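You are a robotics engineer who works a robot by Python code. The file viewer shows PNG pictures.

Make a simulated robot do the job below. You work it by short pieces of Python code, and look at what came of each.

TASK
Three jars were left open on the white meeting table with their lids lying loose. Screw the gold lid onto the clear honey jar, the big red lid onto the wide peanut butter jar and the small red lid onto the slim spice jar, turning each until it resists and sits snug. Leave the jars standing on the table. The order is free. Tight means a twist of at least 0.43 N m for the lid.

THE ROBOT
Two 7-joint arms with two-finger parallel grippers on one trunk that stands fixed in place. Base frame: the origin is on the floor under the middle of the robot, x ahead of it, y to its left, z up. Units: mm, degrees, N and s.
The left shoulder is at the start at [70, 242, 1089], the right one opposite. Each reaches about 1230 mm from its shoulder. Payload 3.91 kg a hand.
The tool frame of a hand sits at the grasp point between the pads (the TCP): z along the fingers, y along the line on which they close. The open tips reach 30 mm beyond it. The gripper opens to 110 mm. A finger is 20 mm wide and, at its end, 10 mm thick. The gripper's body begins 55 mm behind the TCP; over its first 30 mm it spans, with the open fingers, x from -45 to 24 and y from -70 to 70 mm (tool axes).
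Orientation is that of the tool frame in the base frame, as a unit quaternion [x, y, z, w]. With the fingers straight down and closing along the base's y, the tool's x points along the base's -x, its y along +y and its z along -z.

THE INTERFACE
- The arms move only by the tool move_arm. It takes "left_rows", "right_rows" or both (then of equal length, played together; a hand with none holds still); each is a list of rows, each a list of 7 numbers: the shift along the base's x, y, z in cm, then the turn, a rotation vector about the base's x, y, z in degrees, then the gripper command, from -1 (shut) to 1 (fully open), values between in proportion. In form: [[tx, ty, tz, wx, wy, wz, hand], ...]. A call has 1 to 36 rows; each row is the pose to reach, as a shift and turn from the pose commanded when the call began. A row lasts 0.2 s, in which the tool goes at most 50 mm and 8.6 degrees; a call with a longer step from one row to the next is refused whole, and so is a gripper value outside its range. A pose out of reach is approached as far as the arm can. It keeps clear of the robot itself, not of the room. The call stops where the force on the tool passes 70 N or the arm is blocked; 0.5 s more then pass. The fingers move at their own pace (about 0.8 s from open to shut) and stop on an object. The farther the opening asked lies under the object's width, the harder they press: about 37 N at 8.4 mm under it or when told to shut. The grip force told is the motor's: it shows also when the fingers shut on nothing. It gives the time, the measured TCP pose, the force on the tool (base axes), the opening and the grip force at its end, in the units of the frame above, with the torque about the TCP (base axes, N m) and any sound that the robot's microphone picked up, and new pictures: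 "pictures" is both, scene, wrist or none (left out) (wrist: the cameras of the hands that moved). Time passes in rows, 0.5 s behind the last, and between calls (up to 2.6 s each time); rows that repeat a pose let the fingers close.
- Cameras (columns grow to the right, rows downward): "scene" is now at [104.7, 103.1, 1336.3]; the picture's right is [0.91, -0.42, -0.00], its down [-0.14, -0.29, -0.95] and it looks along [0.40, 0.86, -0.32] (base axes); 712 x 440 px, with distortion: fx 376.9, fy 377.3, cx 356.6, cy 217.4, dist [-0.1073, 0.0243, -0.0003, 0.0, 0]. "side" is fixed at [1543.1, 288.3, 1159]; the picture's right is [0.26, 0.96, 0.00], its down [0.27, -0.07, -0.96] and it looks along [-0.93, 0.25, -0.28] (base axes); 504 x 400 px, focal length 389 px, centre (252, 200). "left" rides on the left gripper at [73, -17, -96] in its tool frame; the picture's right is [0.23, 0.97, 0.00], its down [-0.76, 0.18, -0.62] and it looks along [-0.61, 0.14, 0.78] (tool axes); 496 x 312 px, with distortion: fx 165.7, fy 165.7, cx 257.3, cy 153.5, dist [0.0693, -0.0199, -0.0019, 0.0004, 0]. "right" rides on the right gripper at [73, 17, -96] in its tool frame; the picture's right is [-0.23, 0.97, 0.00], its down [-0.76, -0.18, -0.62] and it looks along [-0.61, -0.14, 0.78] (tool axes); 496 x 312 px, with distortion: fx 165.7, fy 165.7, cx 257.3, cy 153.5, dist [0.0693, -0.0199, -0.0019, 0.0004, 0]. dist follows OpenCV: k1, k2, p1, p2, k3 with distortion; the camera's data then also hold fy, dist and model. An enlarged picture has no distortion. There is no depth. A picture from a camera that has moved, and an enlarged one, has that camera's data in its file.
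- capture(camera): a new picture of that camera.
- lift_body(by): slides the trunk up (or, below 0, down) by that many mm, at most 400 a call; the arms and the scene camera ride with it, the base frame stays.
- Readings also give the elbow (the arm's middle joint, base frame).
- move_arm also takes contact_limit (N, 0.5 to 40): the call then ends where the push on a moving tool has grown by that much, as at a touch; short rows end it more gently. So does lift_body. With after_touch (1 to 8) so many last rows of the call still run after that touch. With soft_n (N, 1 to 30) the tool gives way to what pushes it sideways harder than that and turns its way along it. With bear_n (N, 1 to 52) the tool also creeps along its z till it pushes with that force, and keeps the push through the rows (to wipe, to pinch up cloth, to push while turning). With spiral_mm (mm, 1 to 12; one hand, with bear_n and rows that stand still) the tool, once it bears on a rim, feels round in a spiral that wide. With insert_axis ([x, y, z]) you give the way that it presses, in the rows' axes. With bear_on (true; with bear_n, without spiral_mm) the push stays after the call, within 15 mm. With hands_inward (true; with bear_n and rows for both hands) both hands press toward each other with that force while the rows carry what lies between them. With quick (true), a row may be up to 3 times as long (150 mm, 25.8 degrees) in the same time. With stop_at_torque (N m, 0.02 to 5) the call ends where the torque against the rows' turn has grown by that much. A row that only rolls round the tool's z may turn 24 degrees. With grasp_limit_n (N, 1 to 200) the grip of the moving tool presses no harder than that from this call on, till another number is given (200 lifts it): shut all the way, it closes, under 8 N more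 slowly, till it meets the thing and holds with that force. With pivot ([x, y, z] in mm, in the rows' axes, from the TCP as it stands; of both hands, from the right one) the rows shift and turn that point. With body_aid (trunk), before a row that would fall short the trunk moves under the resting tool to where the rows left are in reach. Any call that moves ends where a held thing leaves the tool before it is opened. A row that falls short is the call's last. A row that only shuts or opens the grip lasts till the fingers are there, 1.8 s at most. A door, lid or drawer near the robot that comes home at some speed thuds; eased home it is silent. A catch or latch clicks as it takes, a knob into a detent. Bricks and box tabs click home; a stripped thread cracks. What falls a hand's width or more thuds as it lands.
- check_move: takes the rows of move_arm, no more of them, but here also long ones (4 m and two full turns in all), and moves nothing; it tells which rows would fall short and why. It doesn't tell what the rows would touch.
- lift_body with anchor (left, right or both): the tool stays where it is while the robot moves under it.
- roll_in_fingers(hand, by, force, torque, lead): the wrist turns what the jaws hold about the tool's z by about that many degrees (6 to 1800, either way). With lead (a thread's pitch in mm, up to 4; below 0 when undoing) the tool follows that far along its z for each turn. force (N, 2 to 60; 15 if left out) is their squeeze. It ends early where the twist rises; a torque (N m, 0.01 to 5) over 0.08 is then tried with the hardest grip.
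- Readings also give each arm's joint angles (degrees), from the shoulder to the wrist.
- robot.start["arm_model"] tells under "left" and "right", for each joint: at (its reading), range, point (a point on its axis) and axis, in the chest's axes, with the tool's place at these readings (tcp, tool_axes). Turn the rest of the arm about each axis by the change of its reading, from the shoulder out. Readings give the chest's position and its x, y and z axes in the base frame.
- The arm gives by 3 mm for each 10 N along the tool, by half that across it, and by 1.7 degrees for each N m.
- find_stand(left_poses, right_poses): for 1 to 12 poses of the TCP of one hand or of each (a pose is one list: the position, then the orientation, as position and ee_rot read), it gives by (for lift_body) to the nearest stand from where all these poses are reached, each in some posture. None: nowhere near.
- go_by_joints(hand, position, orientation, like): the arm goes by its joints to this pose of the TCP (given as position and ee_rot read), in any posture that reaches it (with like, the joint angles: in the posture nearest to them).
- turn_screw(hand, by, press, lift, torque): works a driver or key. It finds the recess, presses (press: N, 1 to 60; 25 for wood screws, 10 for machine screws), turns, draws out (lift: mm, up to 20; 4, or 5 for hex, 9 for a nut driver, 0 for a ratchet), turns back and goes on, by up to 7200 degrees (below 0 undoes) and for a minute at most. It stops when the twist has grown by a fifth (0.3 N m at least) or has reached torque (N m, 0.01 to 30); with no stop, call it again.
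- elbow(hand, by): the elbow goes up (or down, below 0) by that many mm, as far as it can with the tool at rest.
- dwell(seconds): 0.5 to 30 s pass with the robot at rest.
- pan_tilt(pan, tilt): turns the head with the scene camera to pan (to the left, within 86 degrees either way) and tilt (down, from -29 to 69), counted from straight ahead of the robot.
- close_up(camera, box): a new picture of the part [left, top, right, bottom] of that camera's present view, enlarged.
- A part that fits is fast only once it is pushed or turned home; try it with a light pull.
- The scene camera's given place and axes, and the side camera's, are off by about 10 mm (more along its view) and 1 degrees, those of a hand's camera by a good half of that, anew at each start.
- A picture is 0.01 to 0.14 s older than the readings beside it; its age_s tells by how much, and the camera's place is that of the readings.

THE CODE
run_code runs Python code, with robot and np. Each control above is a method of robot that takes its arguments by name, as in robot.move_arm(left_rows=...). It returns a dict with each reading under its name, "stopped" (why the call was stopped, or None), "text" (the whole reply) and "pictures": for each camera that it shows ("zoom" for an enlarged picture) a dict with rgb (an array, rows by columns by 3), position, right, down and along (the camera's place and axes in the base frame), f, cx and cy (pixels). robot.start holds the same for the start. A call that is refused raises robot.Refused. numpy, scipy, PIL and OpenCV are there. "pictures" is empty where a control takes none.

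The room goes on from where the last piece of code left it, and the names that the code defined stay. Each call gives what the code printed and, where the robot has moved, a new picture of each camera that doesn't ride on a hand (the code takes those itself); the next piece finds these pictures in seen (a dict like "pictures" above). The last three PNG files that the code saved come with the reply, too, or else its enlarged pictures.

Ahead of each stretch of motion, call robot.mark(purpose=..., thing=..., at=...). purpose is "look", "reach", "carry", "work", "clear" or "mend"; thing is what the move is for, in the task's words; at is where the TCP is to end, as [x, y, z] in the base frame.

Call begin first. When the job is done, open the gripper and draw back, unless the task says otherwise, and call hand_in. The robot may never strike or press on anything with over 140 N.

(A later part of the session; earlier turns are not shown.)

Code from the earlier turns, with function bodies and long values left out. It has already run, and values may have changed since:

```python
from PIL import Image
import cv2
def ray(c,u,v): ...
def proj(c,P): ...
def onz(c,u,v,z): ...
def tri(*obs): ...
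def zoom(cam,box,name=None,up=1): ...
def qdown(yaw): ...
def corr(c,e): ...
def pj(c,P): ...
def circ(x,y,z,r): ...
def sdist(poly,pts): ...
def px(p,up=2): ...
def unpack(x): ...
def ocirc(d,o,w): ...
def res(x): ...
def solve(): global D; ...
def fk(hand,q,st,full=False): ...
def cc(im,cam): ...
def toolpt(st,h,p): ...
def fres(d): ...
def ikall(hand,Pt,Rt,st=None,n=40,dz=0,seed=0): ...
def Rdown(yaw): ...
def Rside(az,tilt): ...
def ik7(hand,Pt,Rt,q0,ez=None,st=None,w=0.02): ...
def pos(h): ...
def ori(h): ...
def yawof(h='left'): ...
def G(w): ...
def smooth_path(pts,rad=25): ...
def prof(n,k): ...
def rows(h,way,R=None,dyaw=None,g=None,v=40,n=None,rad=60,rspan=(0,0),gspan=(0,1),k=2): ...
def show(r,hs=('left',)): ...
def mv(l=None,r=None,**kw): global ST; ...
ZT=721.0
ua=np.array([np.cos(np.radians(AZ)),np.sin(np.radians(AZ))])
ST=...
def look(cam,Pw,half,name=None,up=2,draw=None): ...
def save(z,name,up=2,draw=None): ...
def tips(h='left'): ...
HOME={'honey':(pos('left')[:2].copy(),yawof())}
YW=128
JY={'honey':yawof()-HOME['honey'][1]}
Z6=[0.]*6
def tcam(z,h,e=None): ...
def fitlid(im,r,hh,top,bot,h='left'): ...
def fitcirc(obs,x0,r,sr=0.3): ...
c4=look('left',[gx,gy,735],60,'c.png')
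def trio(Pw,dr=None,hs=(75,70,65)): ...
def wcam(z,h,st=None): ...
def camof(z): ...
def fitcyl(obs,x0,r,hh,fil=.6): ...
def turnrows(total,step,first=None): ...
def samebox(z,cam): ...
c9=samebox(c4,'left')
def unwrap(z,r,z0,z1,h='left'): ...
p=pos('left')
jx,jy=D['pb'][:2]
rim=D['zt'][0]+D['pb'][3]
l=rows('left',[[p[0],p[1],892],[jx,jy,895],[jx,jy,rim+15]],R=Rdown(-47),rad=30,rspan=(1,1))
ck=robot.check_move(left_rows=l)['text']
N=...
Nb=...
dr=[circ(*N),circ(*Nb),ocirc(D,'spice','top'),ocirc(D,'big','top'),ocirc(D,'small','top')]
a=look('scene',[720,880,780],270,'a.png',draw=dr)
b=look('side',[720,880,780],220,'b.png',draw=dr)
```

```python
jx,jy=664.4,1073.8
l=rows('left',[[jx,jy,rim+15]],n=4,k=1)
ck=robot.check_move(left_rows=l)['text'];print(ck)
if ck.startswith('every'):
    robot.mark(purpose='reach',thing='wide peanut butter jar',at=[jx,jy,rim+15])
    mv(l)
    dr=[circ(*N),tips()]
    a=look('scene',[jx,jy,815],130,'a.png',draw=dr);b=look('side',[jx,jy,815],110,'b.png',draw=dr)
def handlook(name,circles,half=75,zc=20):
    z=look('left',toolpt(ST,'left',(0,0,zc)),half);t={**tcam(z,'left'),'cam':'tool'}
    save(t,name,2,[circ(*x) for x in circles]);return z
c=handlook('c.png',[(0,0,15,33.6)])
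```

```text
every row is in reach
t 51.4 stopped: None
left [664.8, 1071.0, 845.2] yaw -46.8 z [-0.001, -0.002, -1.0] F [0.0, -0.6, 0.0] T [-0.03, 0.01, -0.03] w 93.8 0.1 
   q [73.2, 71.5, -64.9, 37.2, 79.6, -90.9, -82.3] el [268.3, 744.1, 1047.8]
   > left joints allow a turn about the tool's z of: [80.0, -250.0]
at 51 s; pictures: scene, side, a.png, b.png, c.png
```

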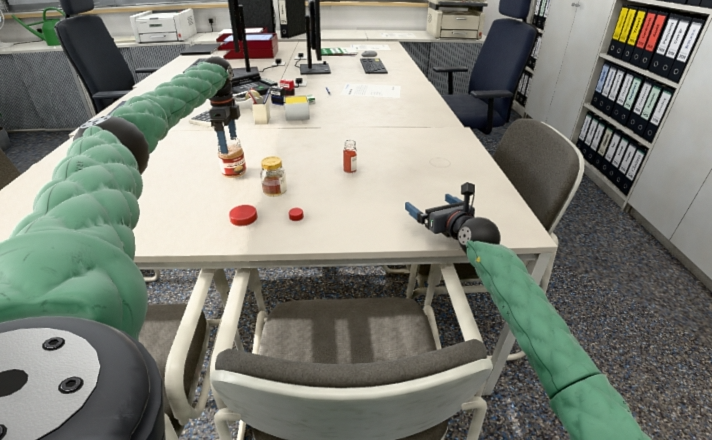

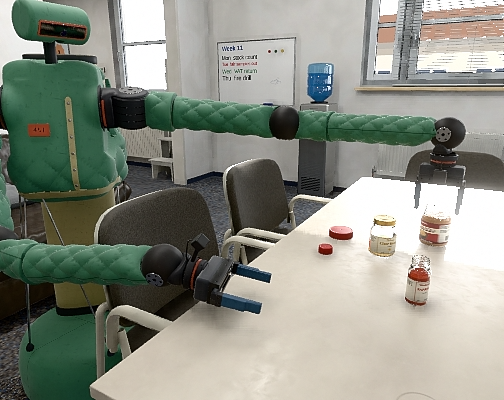

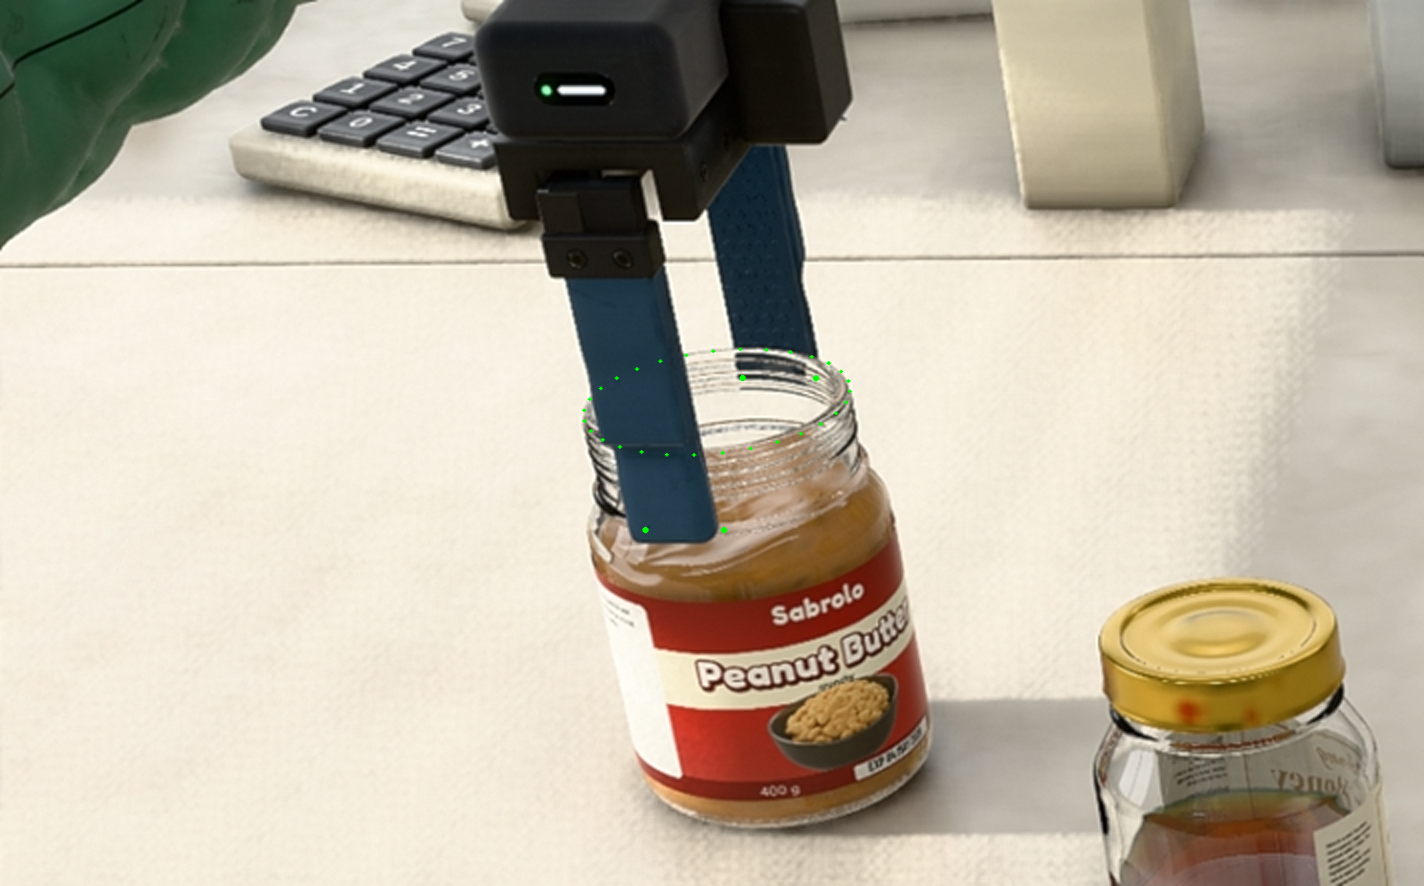

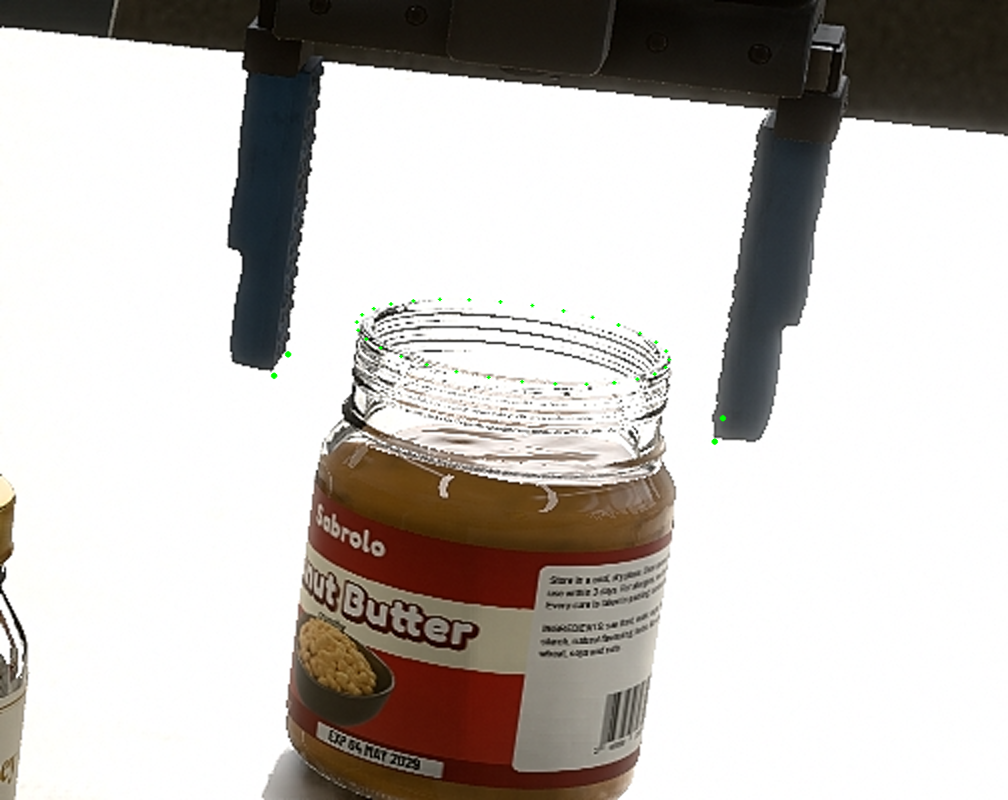

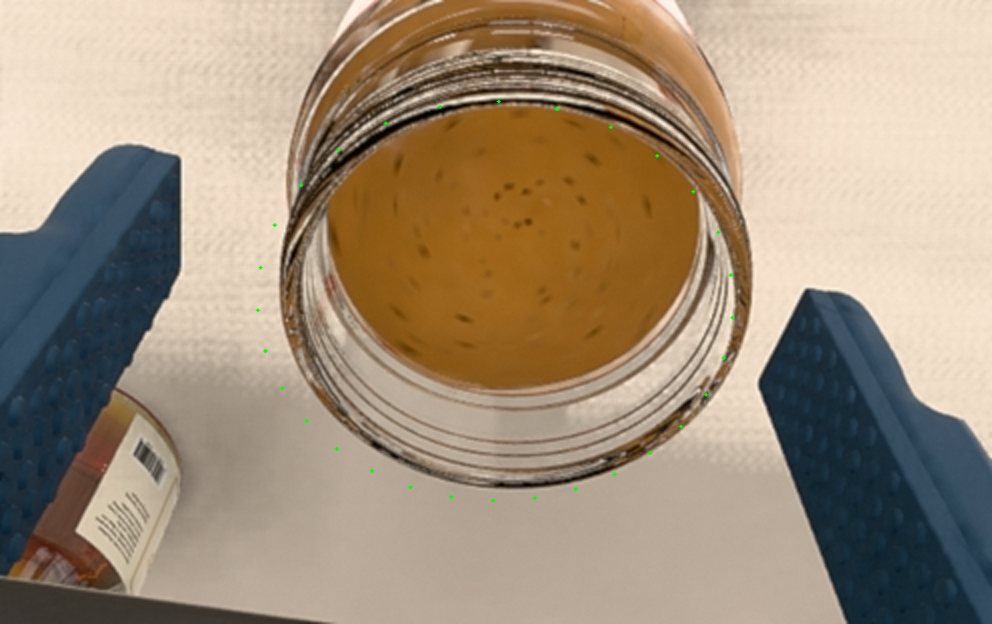

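```python
d=ori('left').apply([0.7,2.7,0]);d[2]=-.5
robot.mark(purpose='reach',thing='wide peanut butter jar',at=list(pos('left')+d))
mv([[*(d/10),0,0,0,G(84)],[*(d/10),0,0,0,-1]])
assert 62<ST['left_width']<72
HOME['pb']=(np.array([684.,1054.]),yawof());p=pos('left');zg=p[2]
H=toolpt(ST,'right',(0,0,12.2))[:2];print(H)
l=rows('left',[p+[0,0,32],[800,940,zg+32],[835,760,zg+32],[*(H+80*ua),zg+24],[*H,zg+9]],R=Rdown(YW),dyaw=YW-yawof(),n=28,rspan=(1,1))
ck=robot.check_move(left_rows=l)['text'];print(ck)
if ck.startswith('every'):
    robot.mark(purpose='carry',thing='wide peanut butter jar',at=[*H,zg])
    mv(l);show(ST,['right'])
    H=toolpt(ST,'right',(0,0,12.2))[:2];print(H)
    dr=[circ(*H,ZT+pos('left')[2]-zg+2,38.3),tips('right')]
    a=look('scene',[*H,800],130,'a.png',draw=dr);b=look('side',[*H,790],110,'b.png',draw=dr);c=look('right',[*H,790],100,'c.png')
```

```text
t 52.5 stopped: None
left [664.2, 1073.5, 846.6] yaw -46.8 z [-0.003, -0.001, -1.0] F [0.1, 2.0, 1.2] T [0.02, 0.1, -0.02] w 65.3 36.7 
   q [73.6, 71.0, -64.9, 36.3, 79.1, -90.9, -82.9] el [273.0, 742.4, 1045.5]
   > left joints allow a turn about the tool's z of: [80.0, -250.0]
[875.49 481.32]
every row is in reach
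t 58.6 stopped: None
left [876.2, 481.3, 854.4] yaw 127.6 z [-0.003, -0.005, -1.0] F [0.6, 0.1, -6.3] T [0.0, -0.04, -0.01] w 65.3 36.9 
   q [69.3, 53.1, -61.5, 82.8, 75.9, -99.4, 153.0] el [405.8, 658.5, 983.0]
   > left joints allow a turn about the tool's z of: [320.0, -20.0]
t 58.6 stopped: None
right [871.7, 470.2, 771.2] yaw -117.5 z [0.442, 0.879, -0.179] F [1.5, -0.2, 0.1] T [0.0, -0.05, 0.0] w 109.4 0.2 
   q [50.8, -11.1, -59.0, 61.4, -123.7, 19.1, -19.2] el [487.9, -104.6, 774.0]
   > left joints allow a turn about the tool's z of: [320.0, -20.0]
[877.09 480.92]
at 59 s; pictures: scene, side, a.png, b.png, c.png
```

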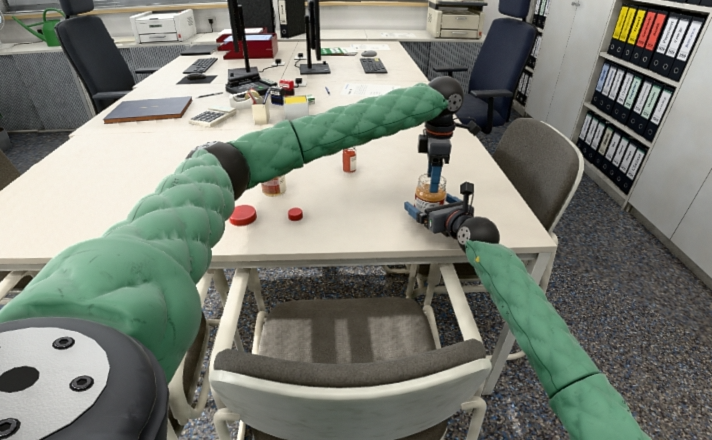

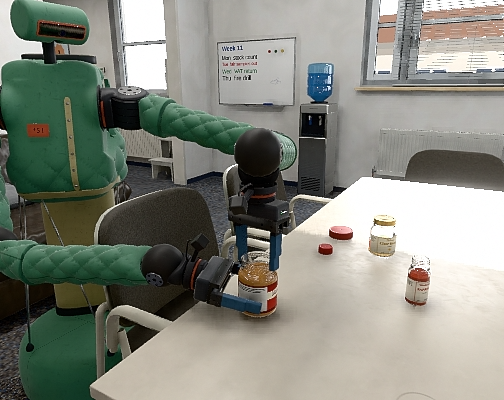

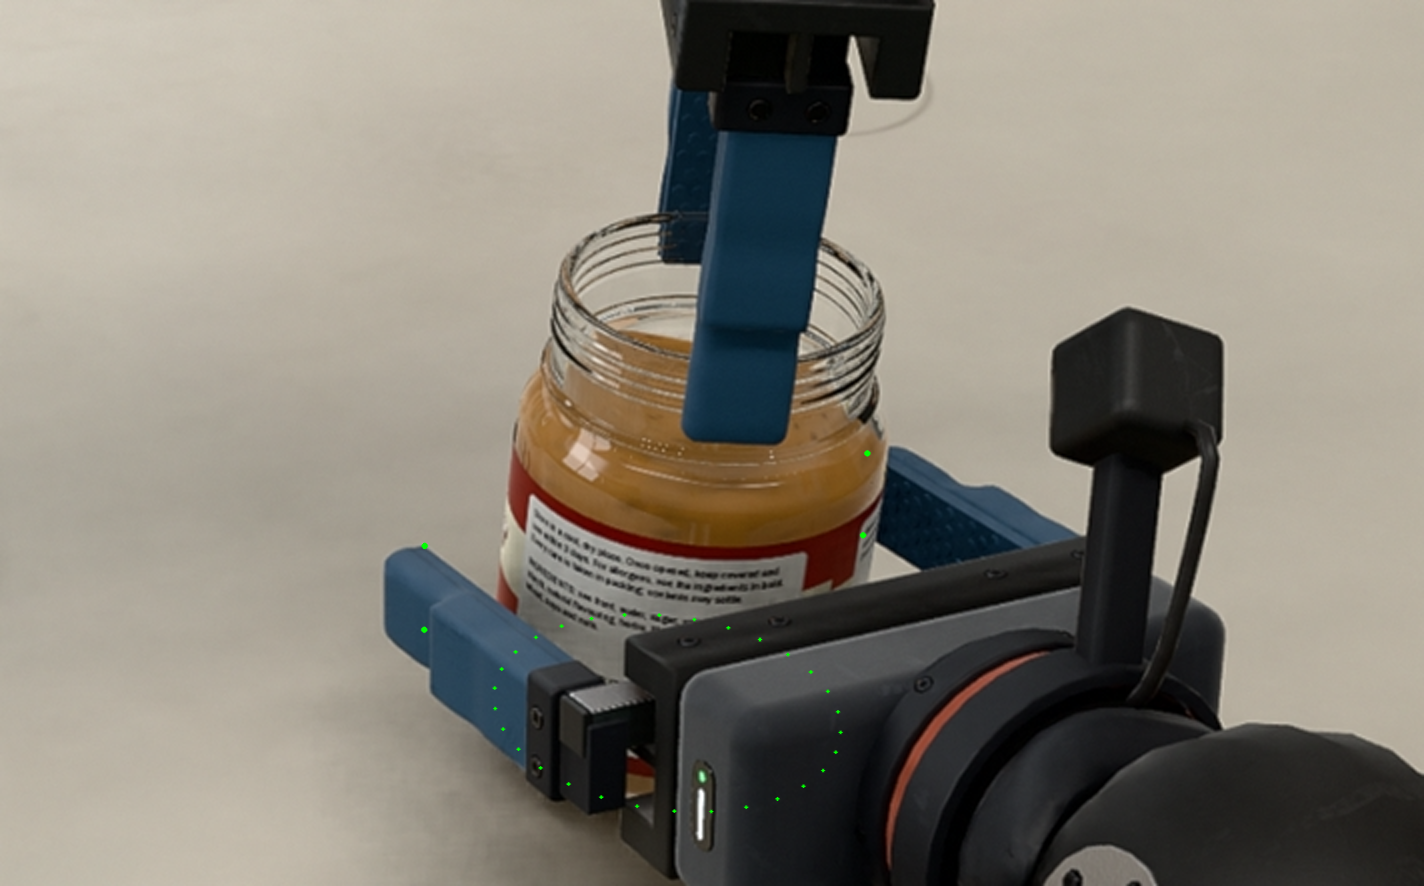

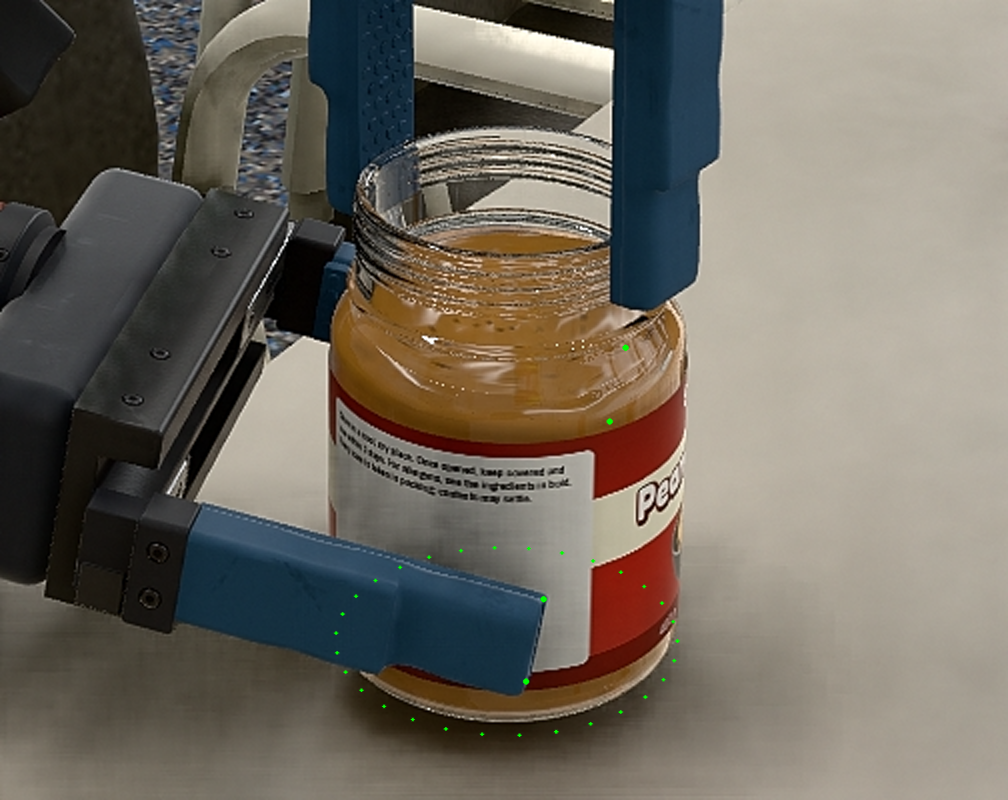

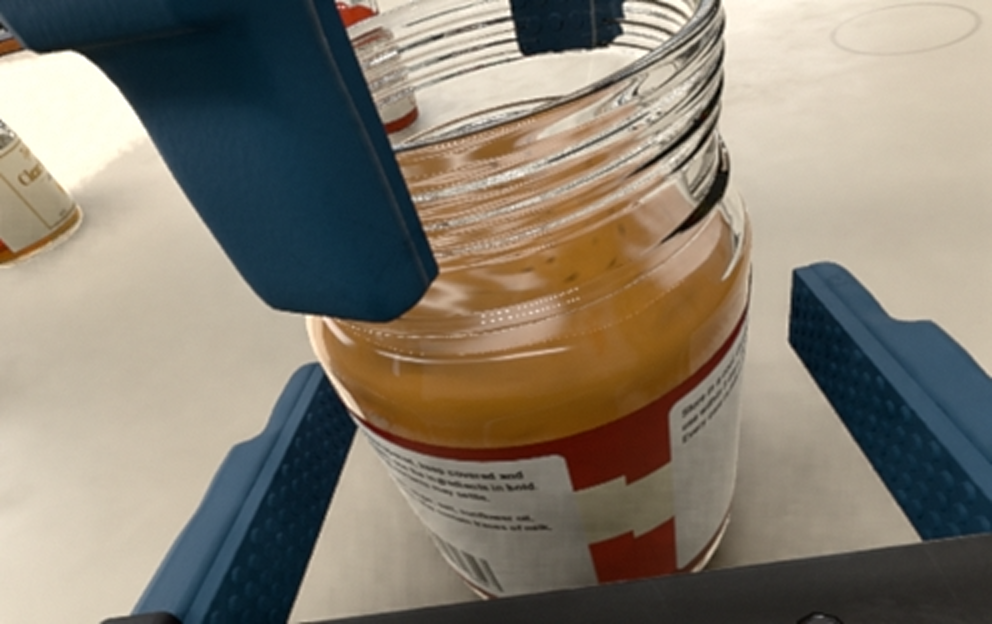

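```python
robot.mark(purpose='carry',thing='wide peanut butter jar',at=[*H,zg])
mv([[0.05,0,-z,0,0,0,-1] for z in (.5,.9,1.15)],contact_limit=8)
assert ST['left_wrist_force'][2]>-4.0
JY['pb']=yawof()-HOME['pb'][1]
robot.mark(purpose='reach',thing='wide peanut butter jar',at=list(pos('right')))
mv([Z6+[G(92)],Z6+[G(92)]],[[0,0,-.1,0,0,0,G(90)],[0,0,-.2,0,0,0,-1]])
gx,gy=D['big'][:2];p=pos('left')
l=rows('left',[p+[0,0,45],[740,600,880],[gx+10,gy-50,850],[gx,gy,795]],R=Rdown(YW),rad=45)
print(np.array(l)[:,:3]*10+p)
ck=robot.check_move(left_rows=l)['text'];print(ck)
if ck.startswith('every'):
    robot.mark(purpose='reach',thing='big red lid',at=[gx,gy,755])
    mv(l)
    dr=[ocirc(D,'big','top'),ocirc(D,'big','bot'),tips()]
    a=look('scene',[gx,gy,750],100,'a.png',draw=dr);b=look('side',[gx,gy,750],90,'b.png',draw=dr);zb=pos('left')[2]-ZT
    c=handlook('c.png',[(0,0,zb,36.3),(0,0,zb-18.3,35.7)],85,zb-10)
```

```text
t 60.0 stopped: stopped in row 3 (left hand): the force on the tool changed by as much as was asked; the commanded pose now lies on the row's line, as far along as the tool got
left [877.8, 481.4, 846.4] yaw 127.6 z [-0.006, -0.004, -1.0] F [-0.6, -0.7, -2.0] T [0.04, 0.04, 0.01] w 65.3 37.1 
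   q [68.8, 52.9, -61.5, 82.4, 75.5, -99.0, 152.7] el [406.7, 652.9, 978.3]
   > left joints allow a turn about the tool's z of: [320.0, -20.0]
   > stopped in row 3 (left hand): the force on the tool changed by as much as was asked; the commanded pose now lies on the row's line, as far along as the tool got
t 61.7 stopped: None
left [877.7, 481.5, 846.2] yaw 127.6 z [-0.004, -0.003, -1.0] F [0.0, -0.5, 0.2] T [0.01, -0.01, 0.02] w 92.2 0.0 
   q [68.7, 52.9, -61.5, 82.4, 75.4, -98.9, 152.7] el [406.7, 652.9, 978.3]
right [871.8, 470.4, 770.9] yaw -116.7 z [0.444, 0.878, -0.182] F [-1.9, -1.5, 2.7] T [-0.06, -0.01, -0.04] w 75.6 36.7 
   q [50.9, -11.2, -59.1, 61.1, -123.7, 19.0, -19.4] el [488.6, -104.5, 771.0]
   > left joints allow a turn about the tool's z of: [320.0, -20.0]
   > right joints allow a turn about the tool's z of: [40.0, -220.0]
[[877.7  481.5  856.57]
 [873.01 485.53 880.1 ]
 [844.16 510.37 888.45]
 [813.91 536.4  886.01]
 [783.66 562.43 883.55]
 [753.67 588.74 880.88]
 [724.76 616.13 877.36]
 [696.93 644.5  873.03]
 [669.29 673.05 868.56]
 [641.66 701.6  864.09]
 [614.02 730.15 859.61]
 [586.39 758.7  855.14]
 [562.42 788.52 844.47]
 [549.51 817.77 820.97]
 [546.   834.62 802.6 ]
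 [544.61 841.53 795.  ]]
every row is in reach
t 65.4 stopped: None
left [544.6, 842.5, 796.5] yaw 128.0 z [-0.002, -0.004, -1.0] F [-0.2, -0.8, 0.3] T [0.0, 0.02, 0.05] w 92.2 0.0 
   q [48.7, 96.9, -63.7, 94.4, 93.3, -74.7, 126.3] el [58.4, 782.2, 1121.9]
   > left joints allow a turn about the tool's z of: [290.0, -40.0]
at 65 s; pictures: scene, side, a.png, b.png, c.png
```

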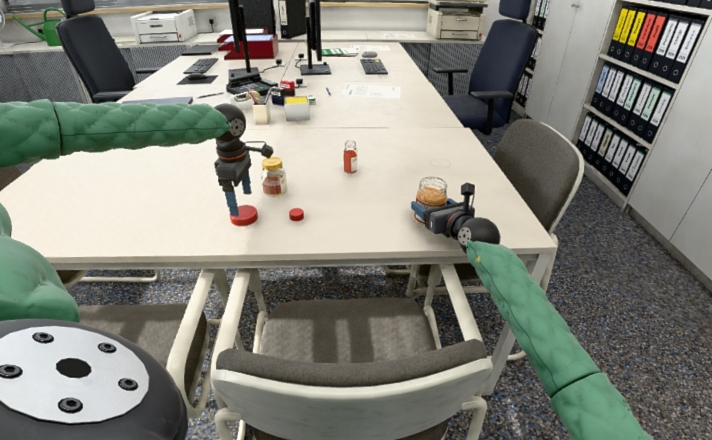

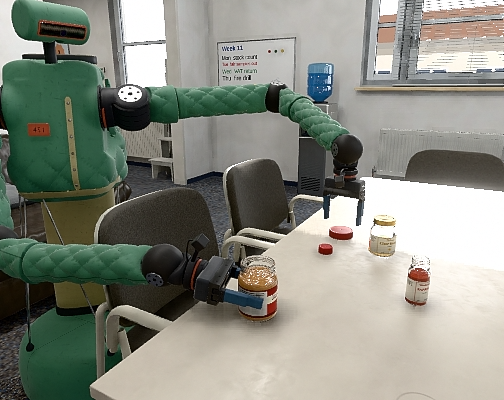

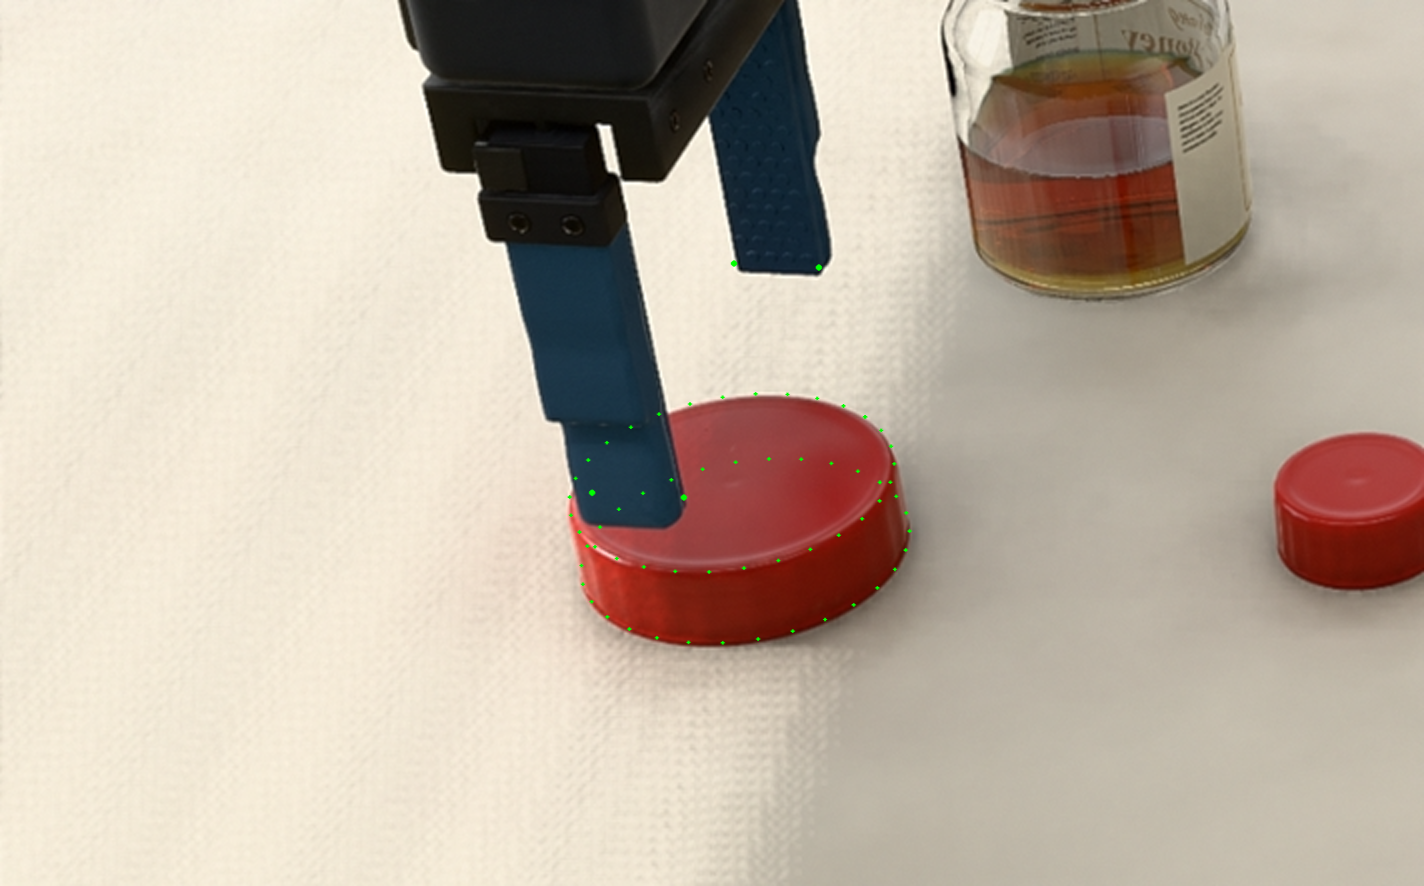

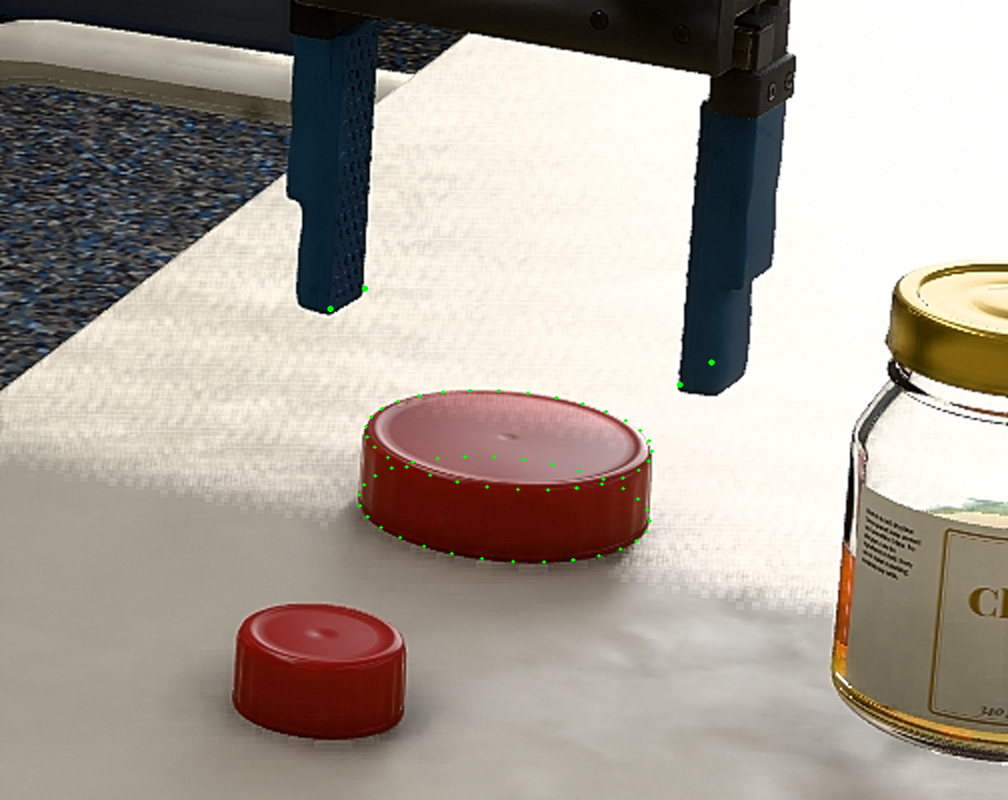

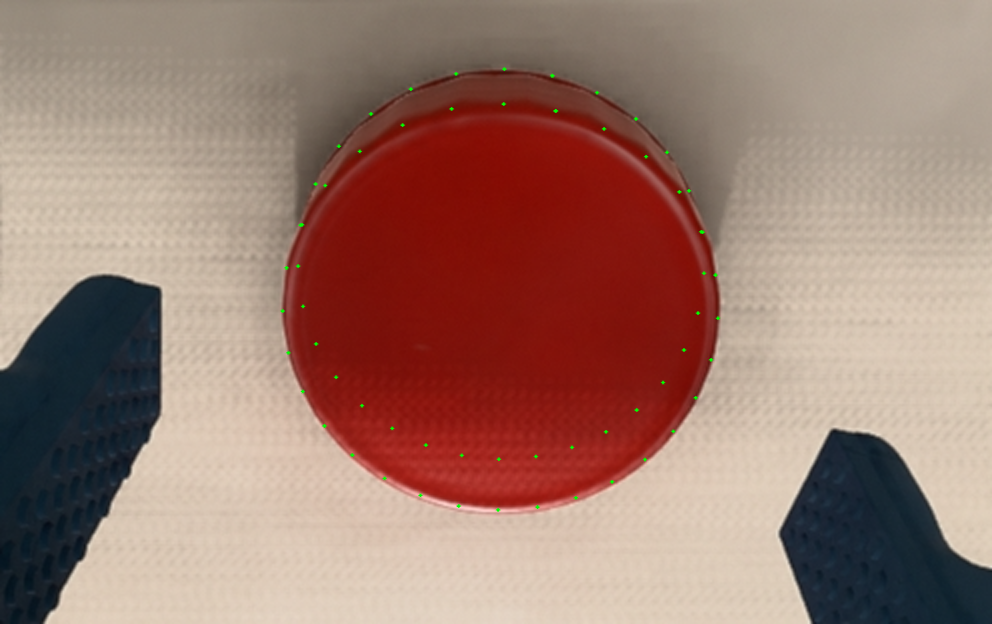

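```python
p=pos('left');d=ori('left').apply([-.4,0,0])
l=rows('left',[p+[d[0],d[1],-42]],R=Rdown(YW),n=4,g=G(84),k=1);l+=[l[-1][:6]+[-1]]
robot.mark(purpose='reach',thing='big red lid',at=list(p-[0,0,42]))
mv(l)
c=handlook('c.png',[(0,0,32.5,36.3),(0,0,32.5-18.3,35.7)],70,22)
dr=[circ(*H,rim,33.6),circ(*H,ZT+2,38.3)]
a=look('scene',[*H,795],90,'a.png',draw=dr);b=look('side',[*H,785],95,'b.png',draw=dr)
```

```text
t 67.9 stopped: None
left [543.0, 842.5, 753.6] yaw 128.0 z [0.001, 0.002, -1.0] F [-0.5, -0.2, 0.2] T [-0.02, 0.0, 0.03] w 72.2 37.2 
   q [46.6, 95.8, -65.6, 93.5, 92.5, -70.5, 126.4] el [66.7, 785.3, 1115.6]
   > left joints allow a turn about the tool's z of: [290.0, -40.0]
at 68 s; pictures: scene, side, c.png, a.png, b.png
```

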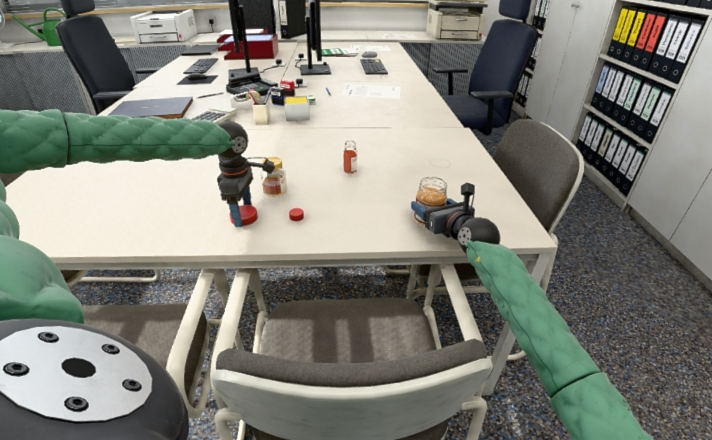

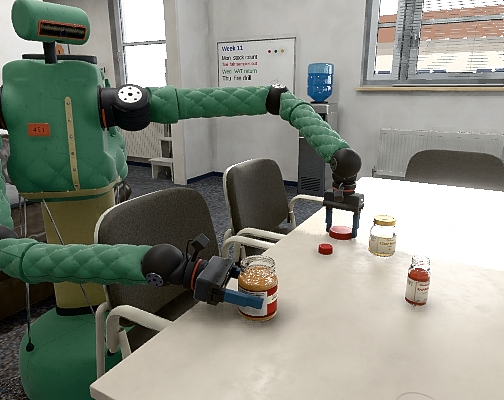

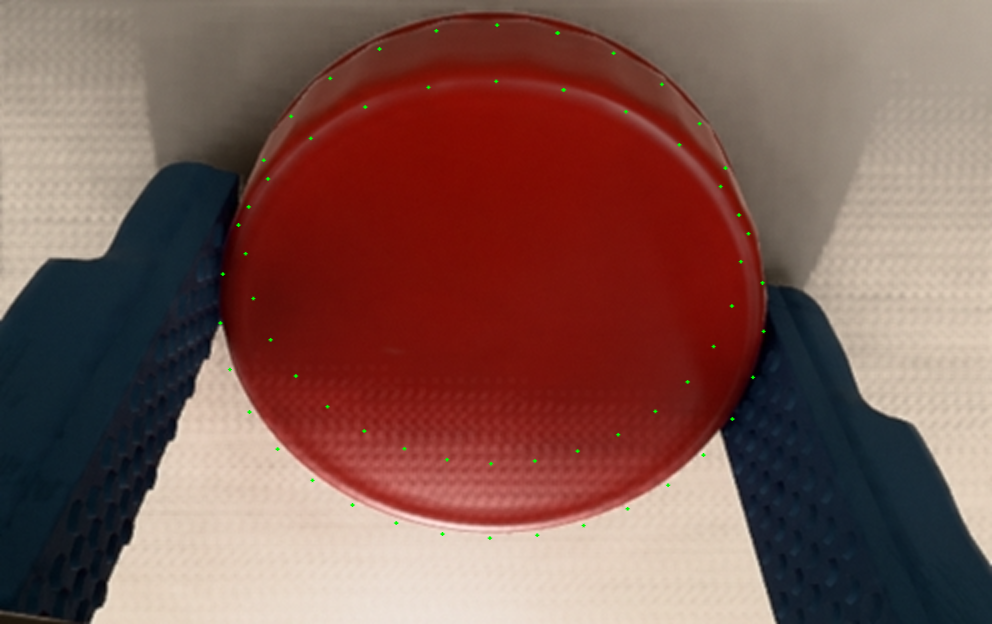

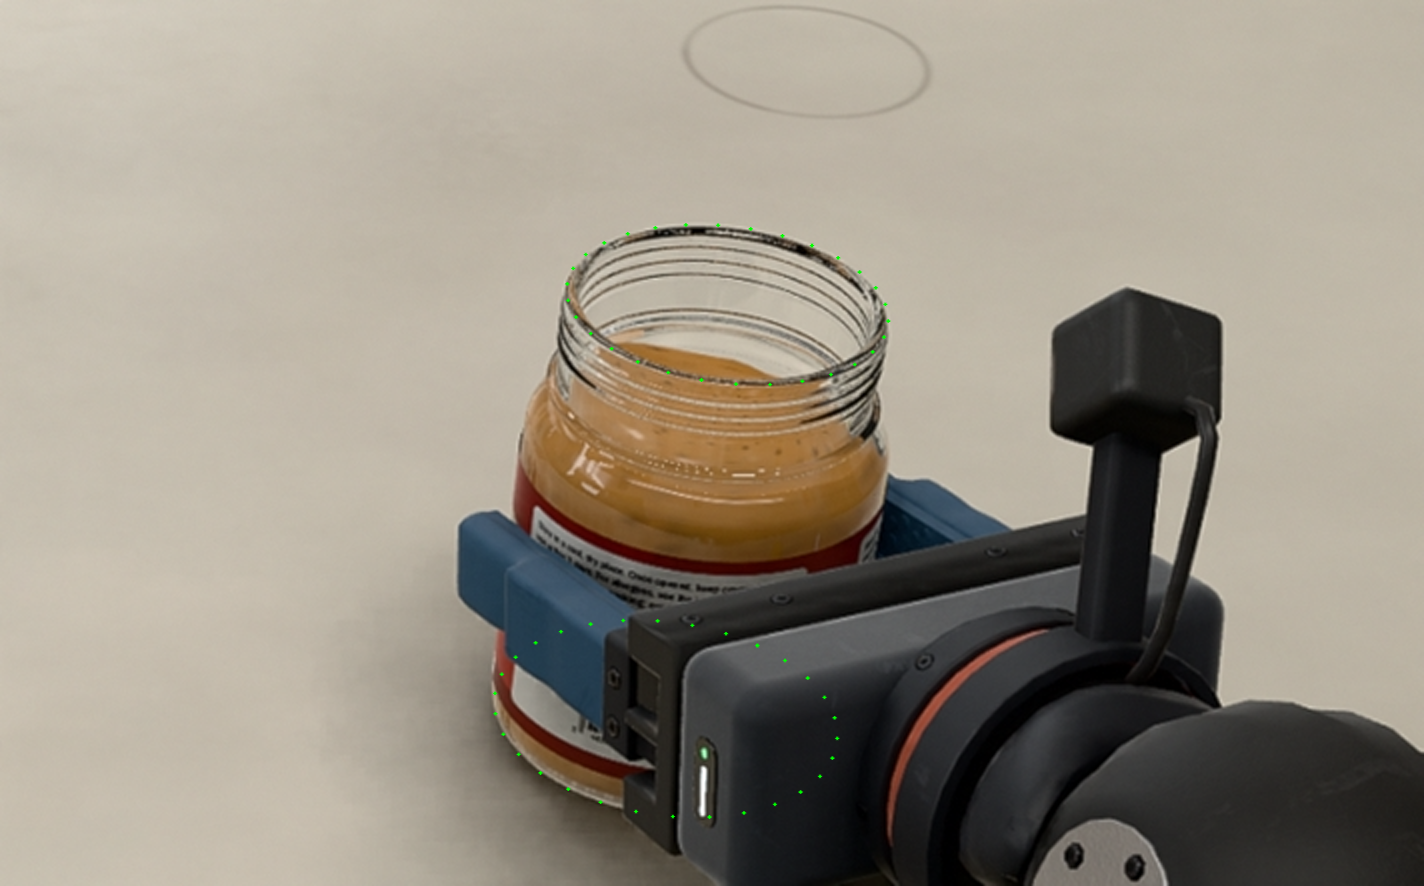

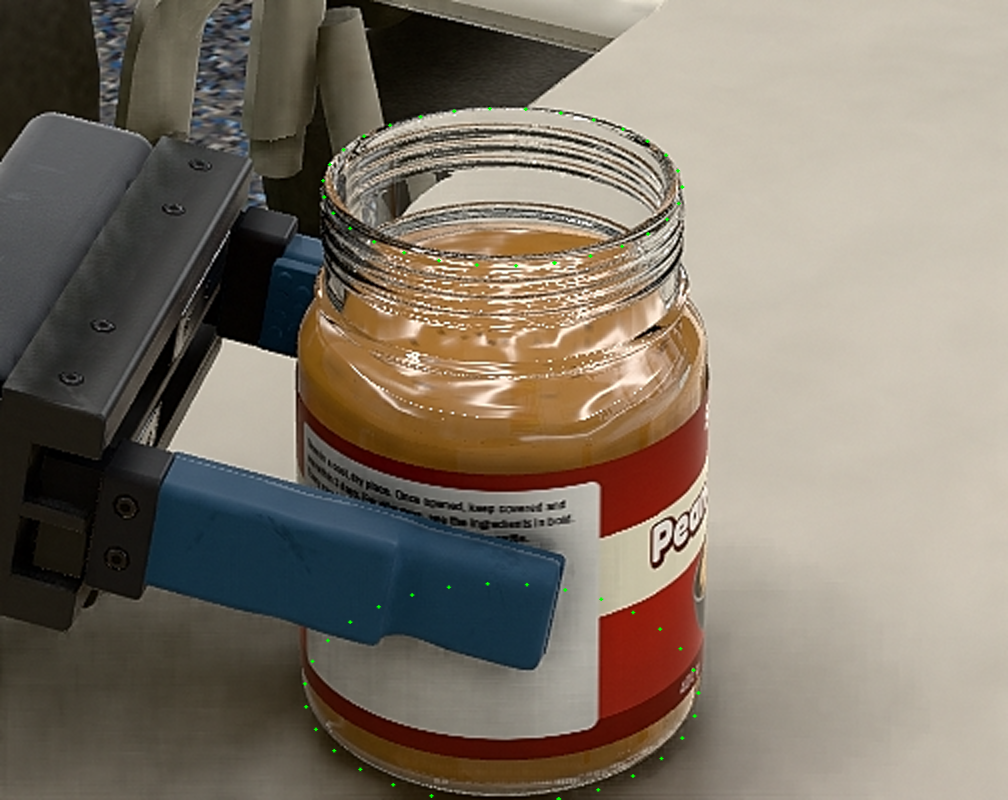

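```python
cB=c;LO=fitlid(c,36.3,18.8,[(221,300),(262,420),(370,508),(490,533),(610,511),(710,440),(767,310)],[(490,12),(620,45),(360,50),(700,110)])
RIM=fitcirc([(a,[(562,298),(610,240),(700,226),(800,242),(860,276),(886,320)]),(b,[(323,190),(380,128),(500,107),(620,129),(683,190)])],[*H,rim],33.6)
fitcirc([(a,[(491,695),(530,765),(615,806)]),(b,[(301,690),(380,767),(500,793),(620,769),(695,700)])],[*H,ZT],38.3)
p=pos('left');off=Rdown(YW).apply([LO[0],0,0]);T=np.array([RIM[0]-off[0],RIM[1]-off[1]-1,RIM[2]+32.5+6])
l=rows('left',[p+[0,0,45],[740,620,880],T+[0,0,18],T],R=Rdown(YW),rad=40)
ck=robot.check_move(left_rows=l)['text'];print(ck)
if ck.startswith('every'):
    robot.mark(purpose='carry',thing='big red lid',at=[T[0],T[1],855])
    mv(l)
    a5,b5,c5=trio([*RIM[:2],826],[circ(*RIM),circ(*toolpt(ST,'left',(LO[0],0,32.3)),36.3)],hs=(75,70,80))
```

```text
lid in tool: x,y,zbottom,r [ 1.25  0.01 32.6  36.29] [-0.65 -0.64  1.07  0.89  0.45 -1.14 -0.52  1.14 -0.1  -0.45  0.27 -0.08]
circle [876.5  481.24 830.14  33.74] res [ 0.61 -0.14 -0.16  0.59 -0.03  0.29 -0.22  0.19  0.41 -0.79  0.04  0.46]
circle [875.59 480.91 724.47  38.42] res [-0.37 -0.14  0.49  0.52 -0.98  0.58 -0.17  0.57  0.38]
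every row is in reach
t 71.7 stopped: None
left [876.6, 479.7, 868.4] yaw 128.0 z [0.001, 0.002, -1.0] F [-0.2, -0.1, -0.5] T [0.02, -0.01, -0.01] w 72.2 36.6 
   q [69.7, 52.9, -60.9, 83.0, 75.6, -100.4, 153.6] el [406.5, 655.4, 983.9]
   > left joints allow a turn about the tool's z of: [320.0, -20.0]
at 72 s; pictures: scene, side, a.png, b.png, c.png
```

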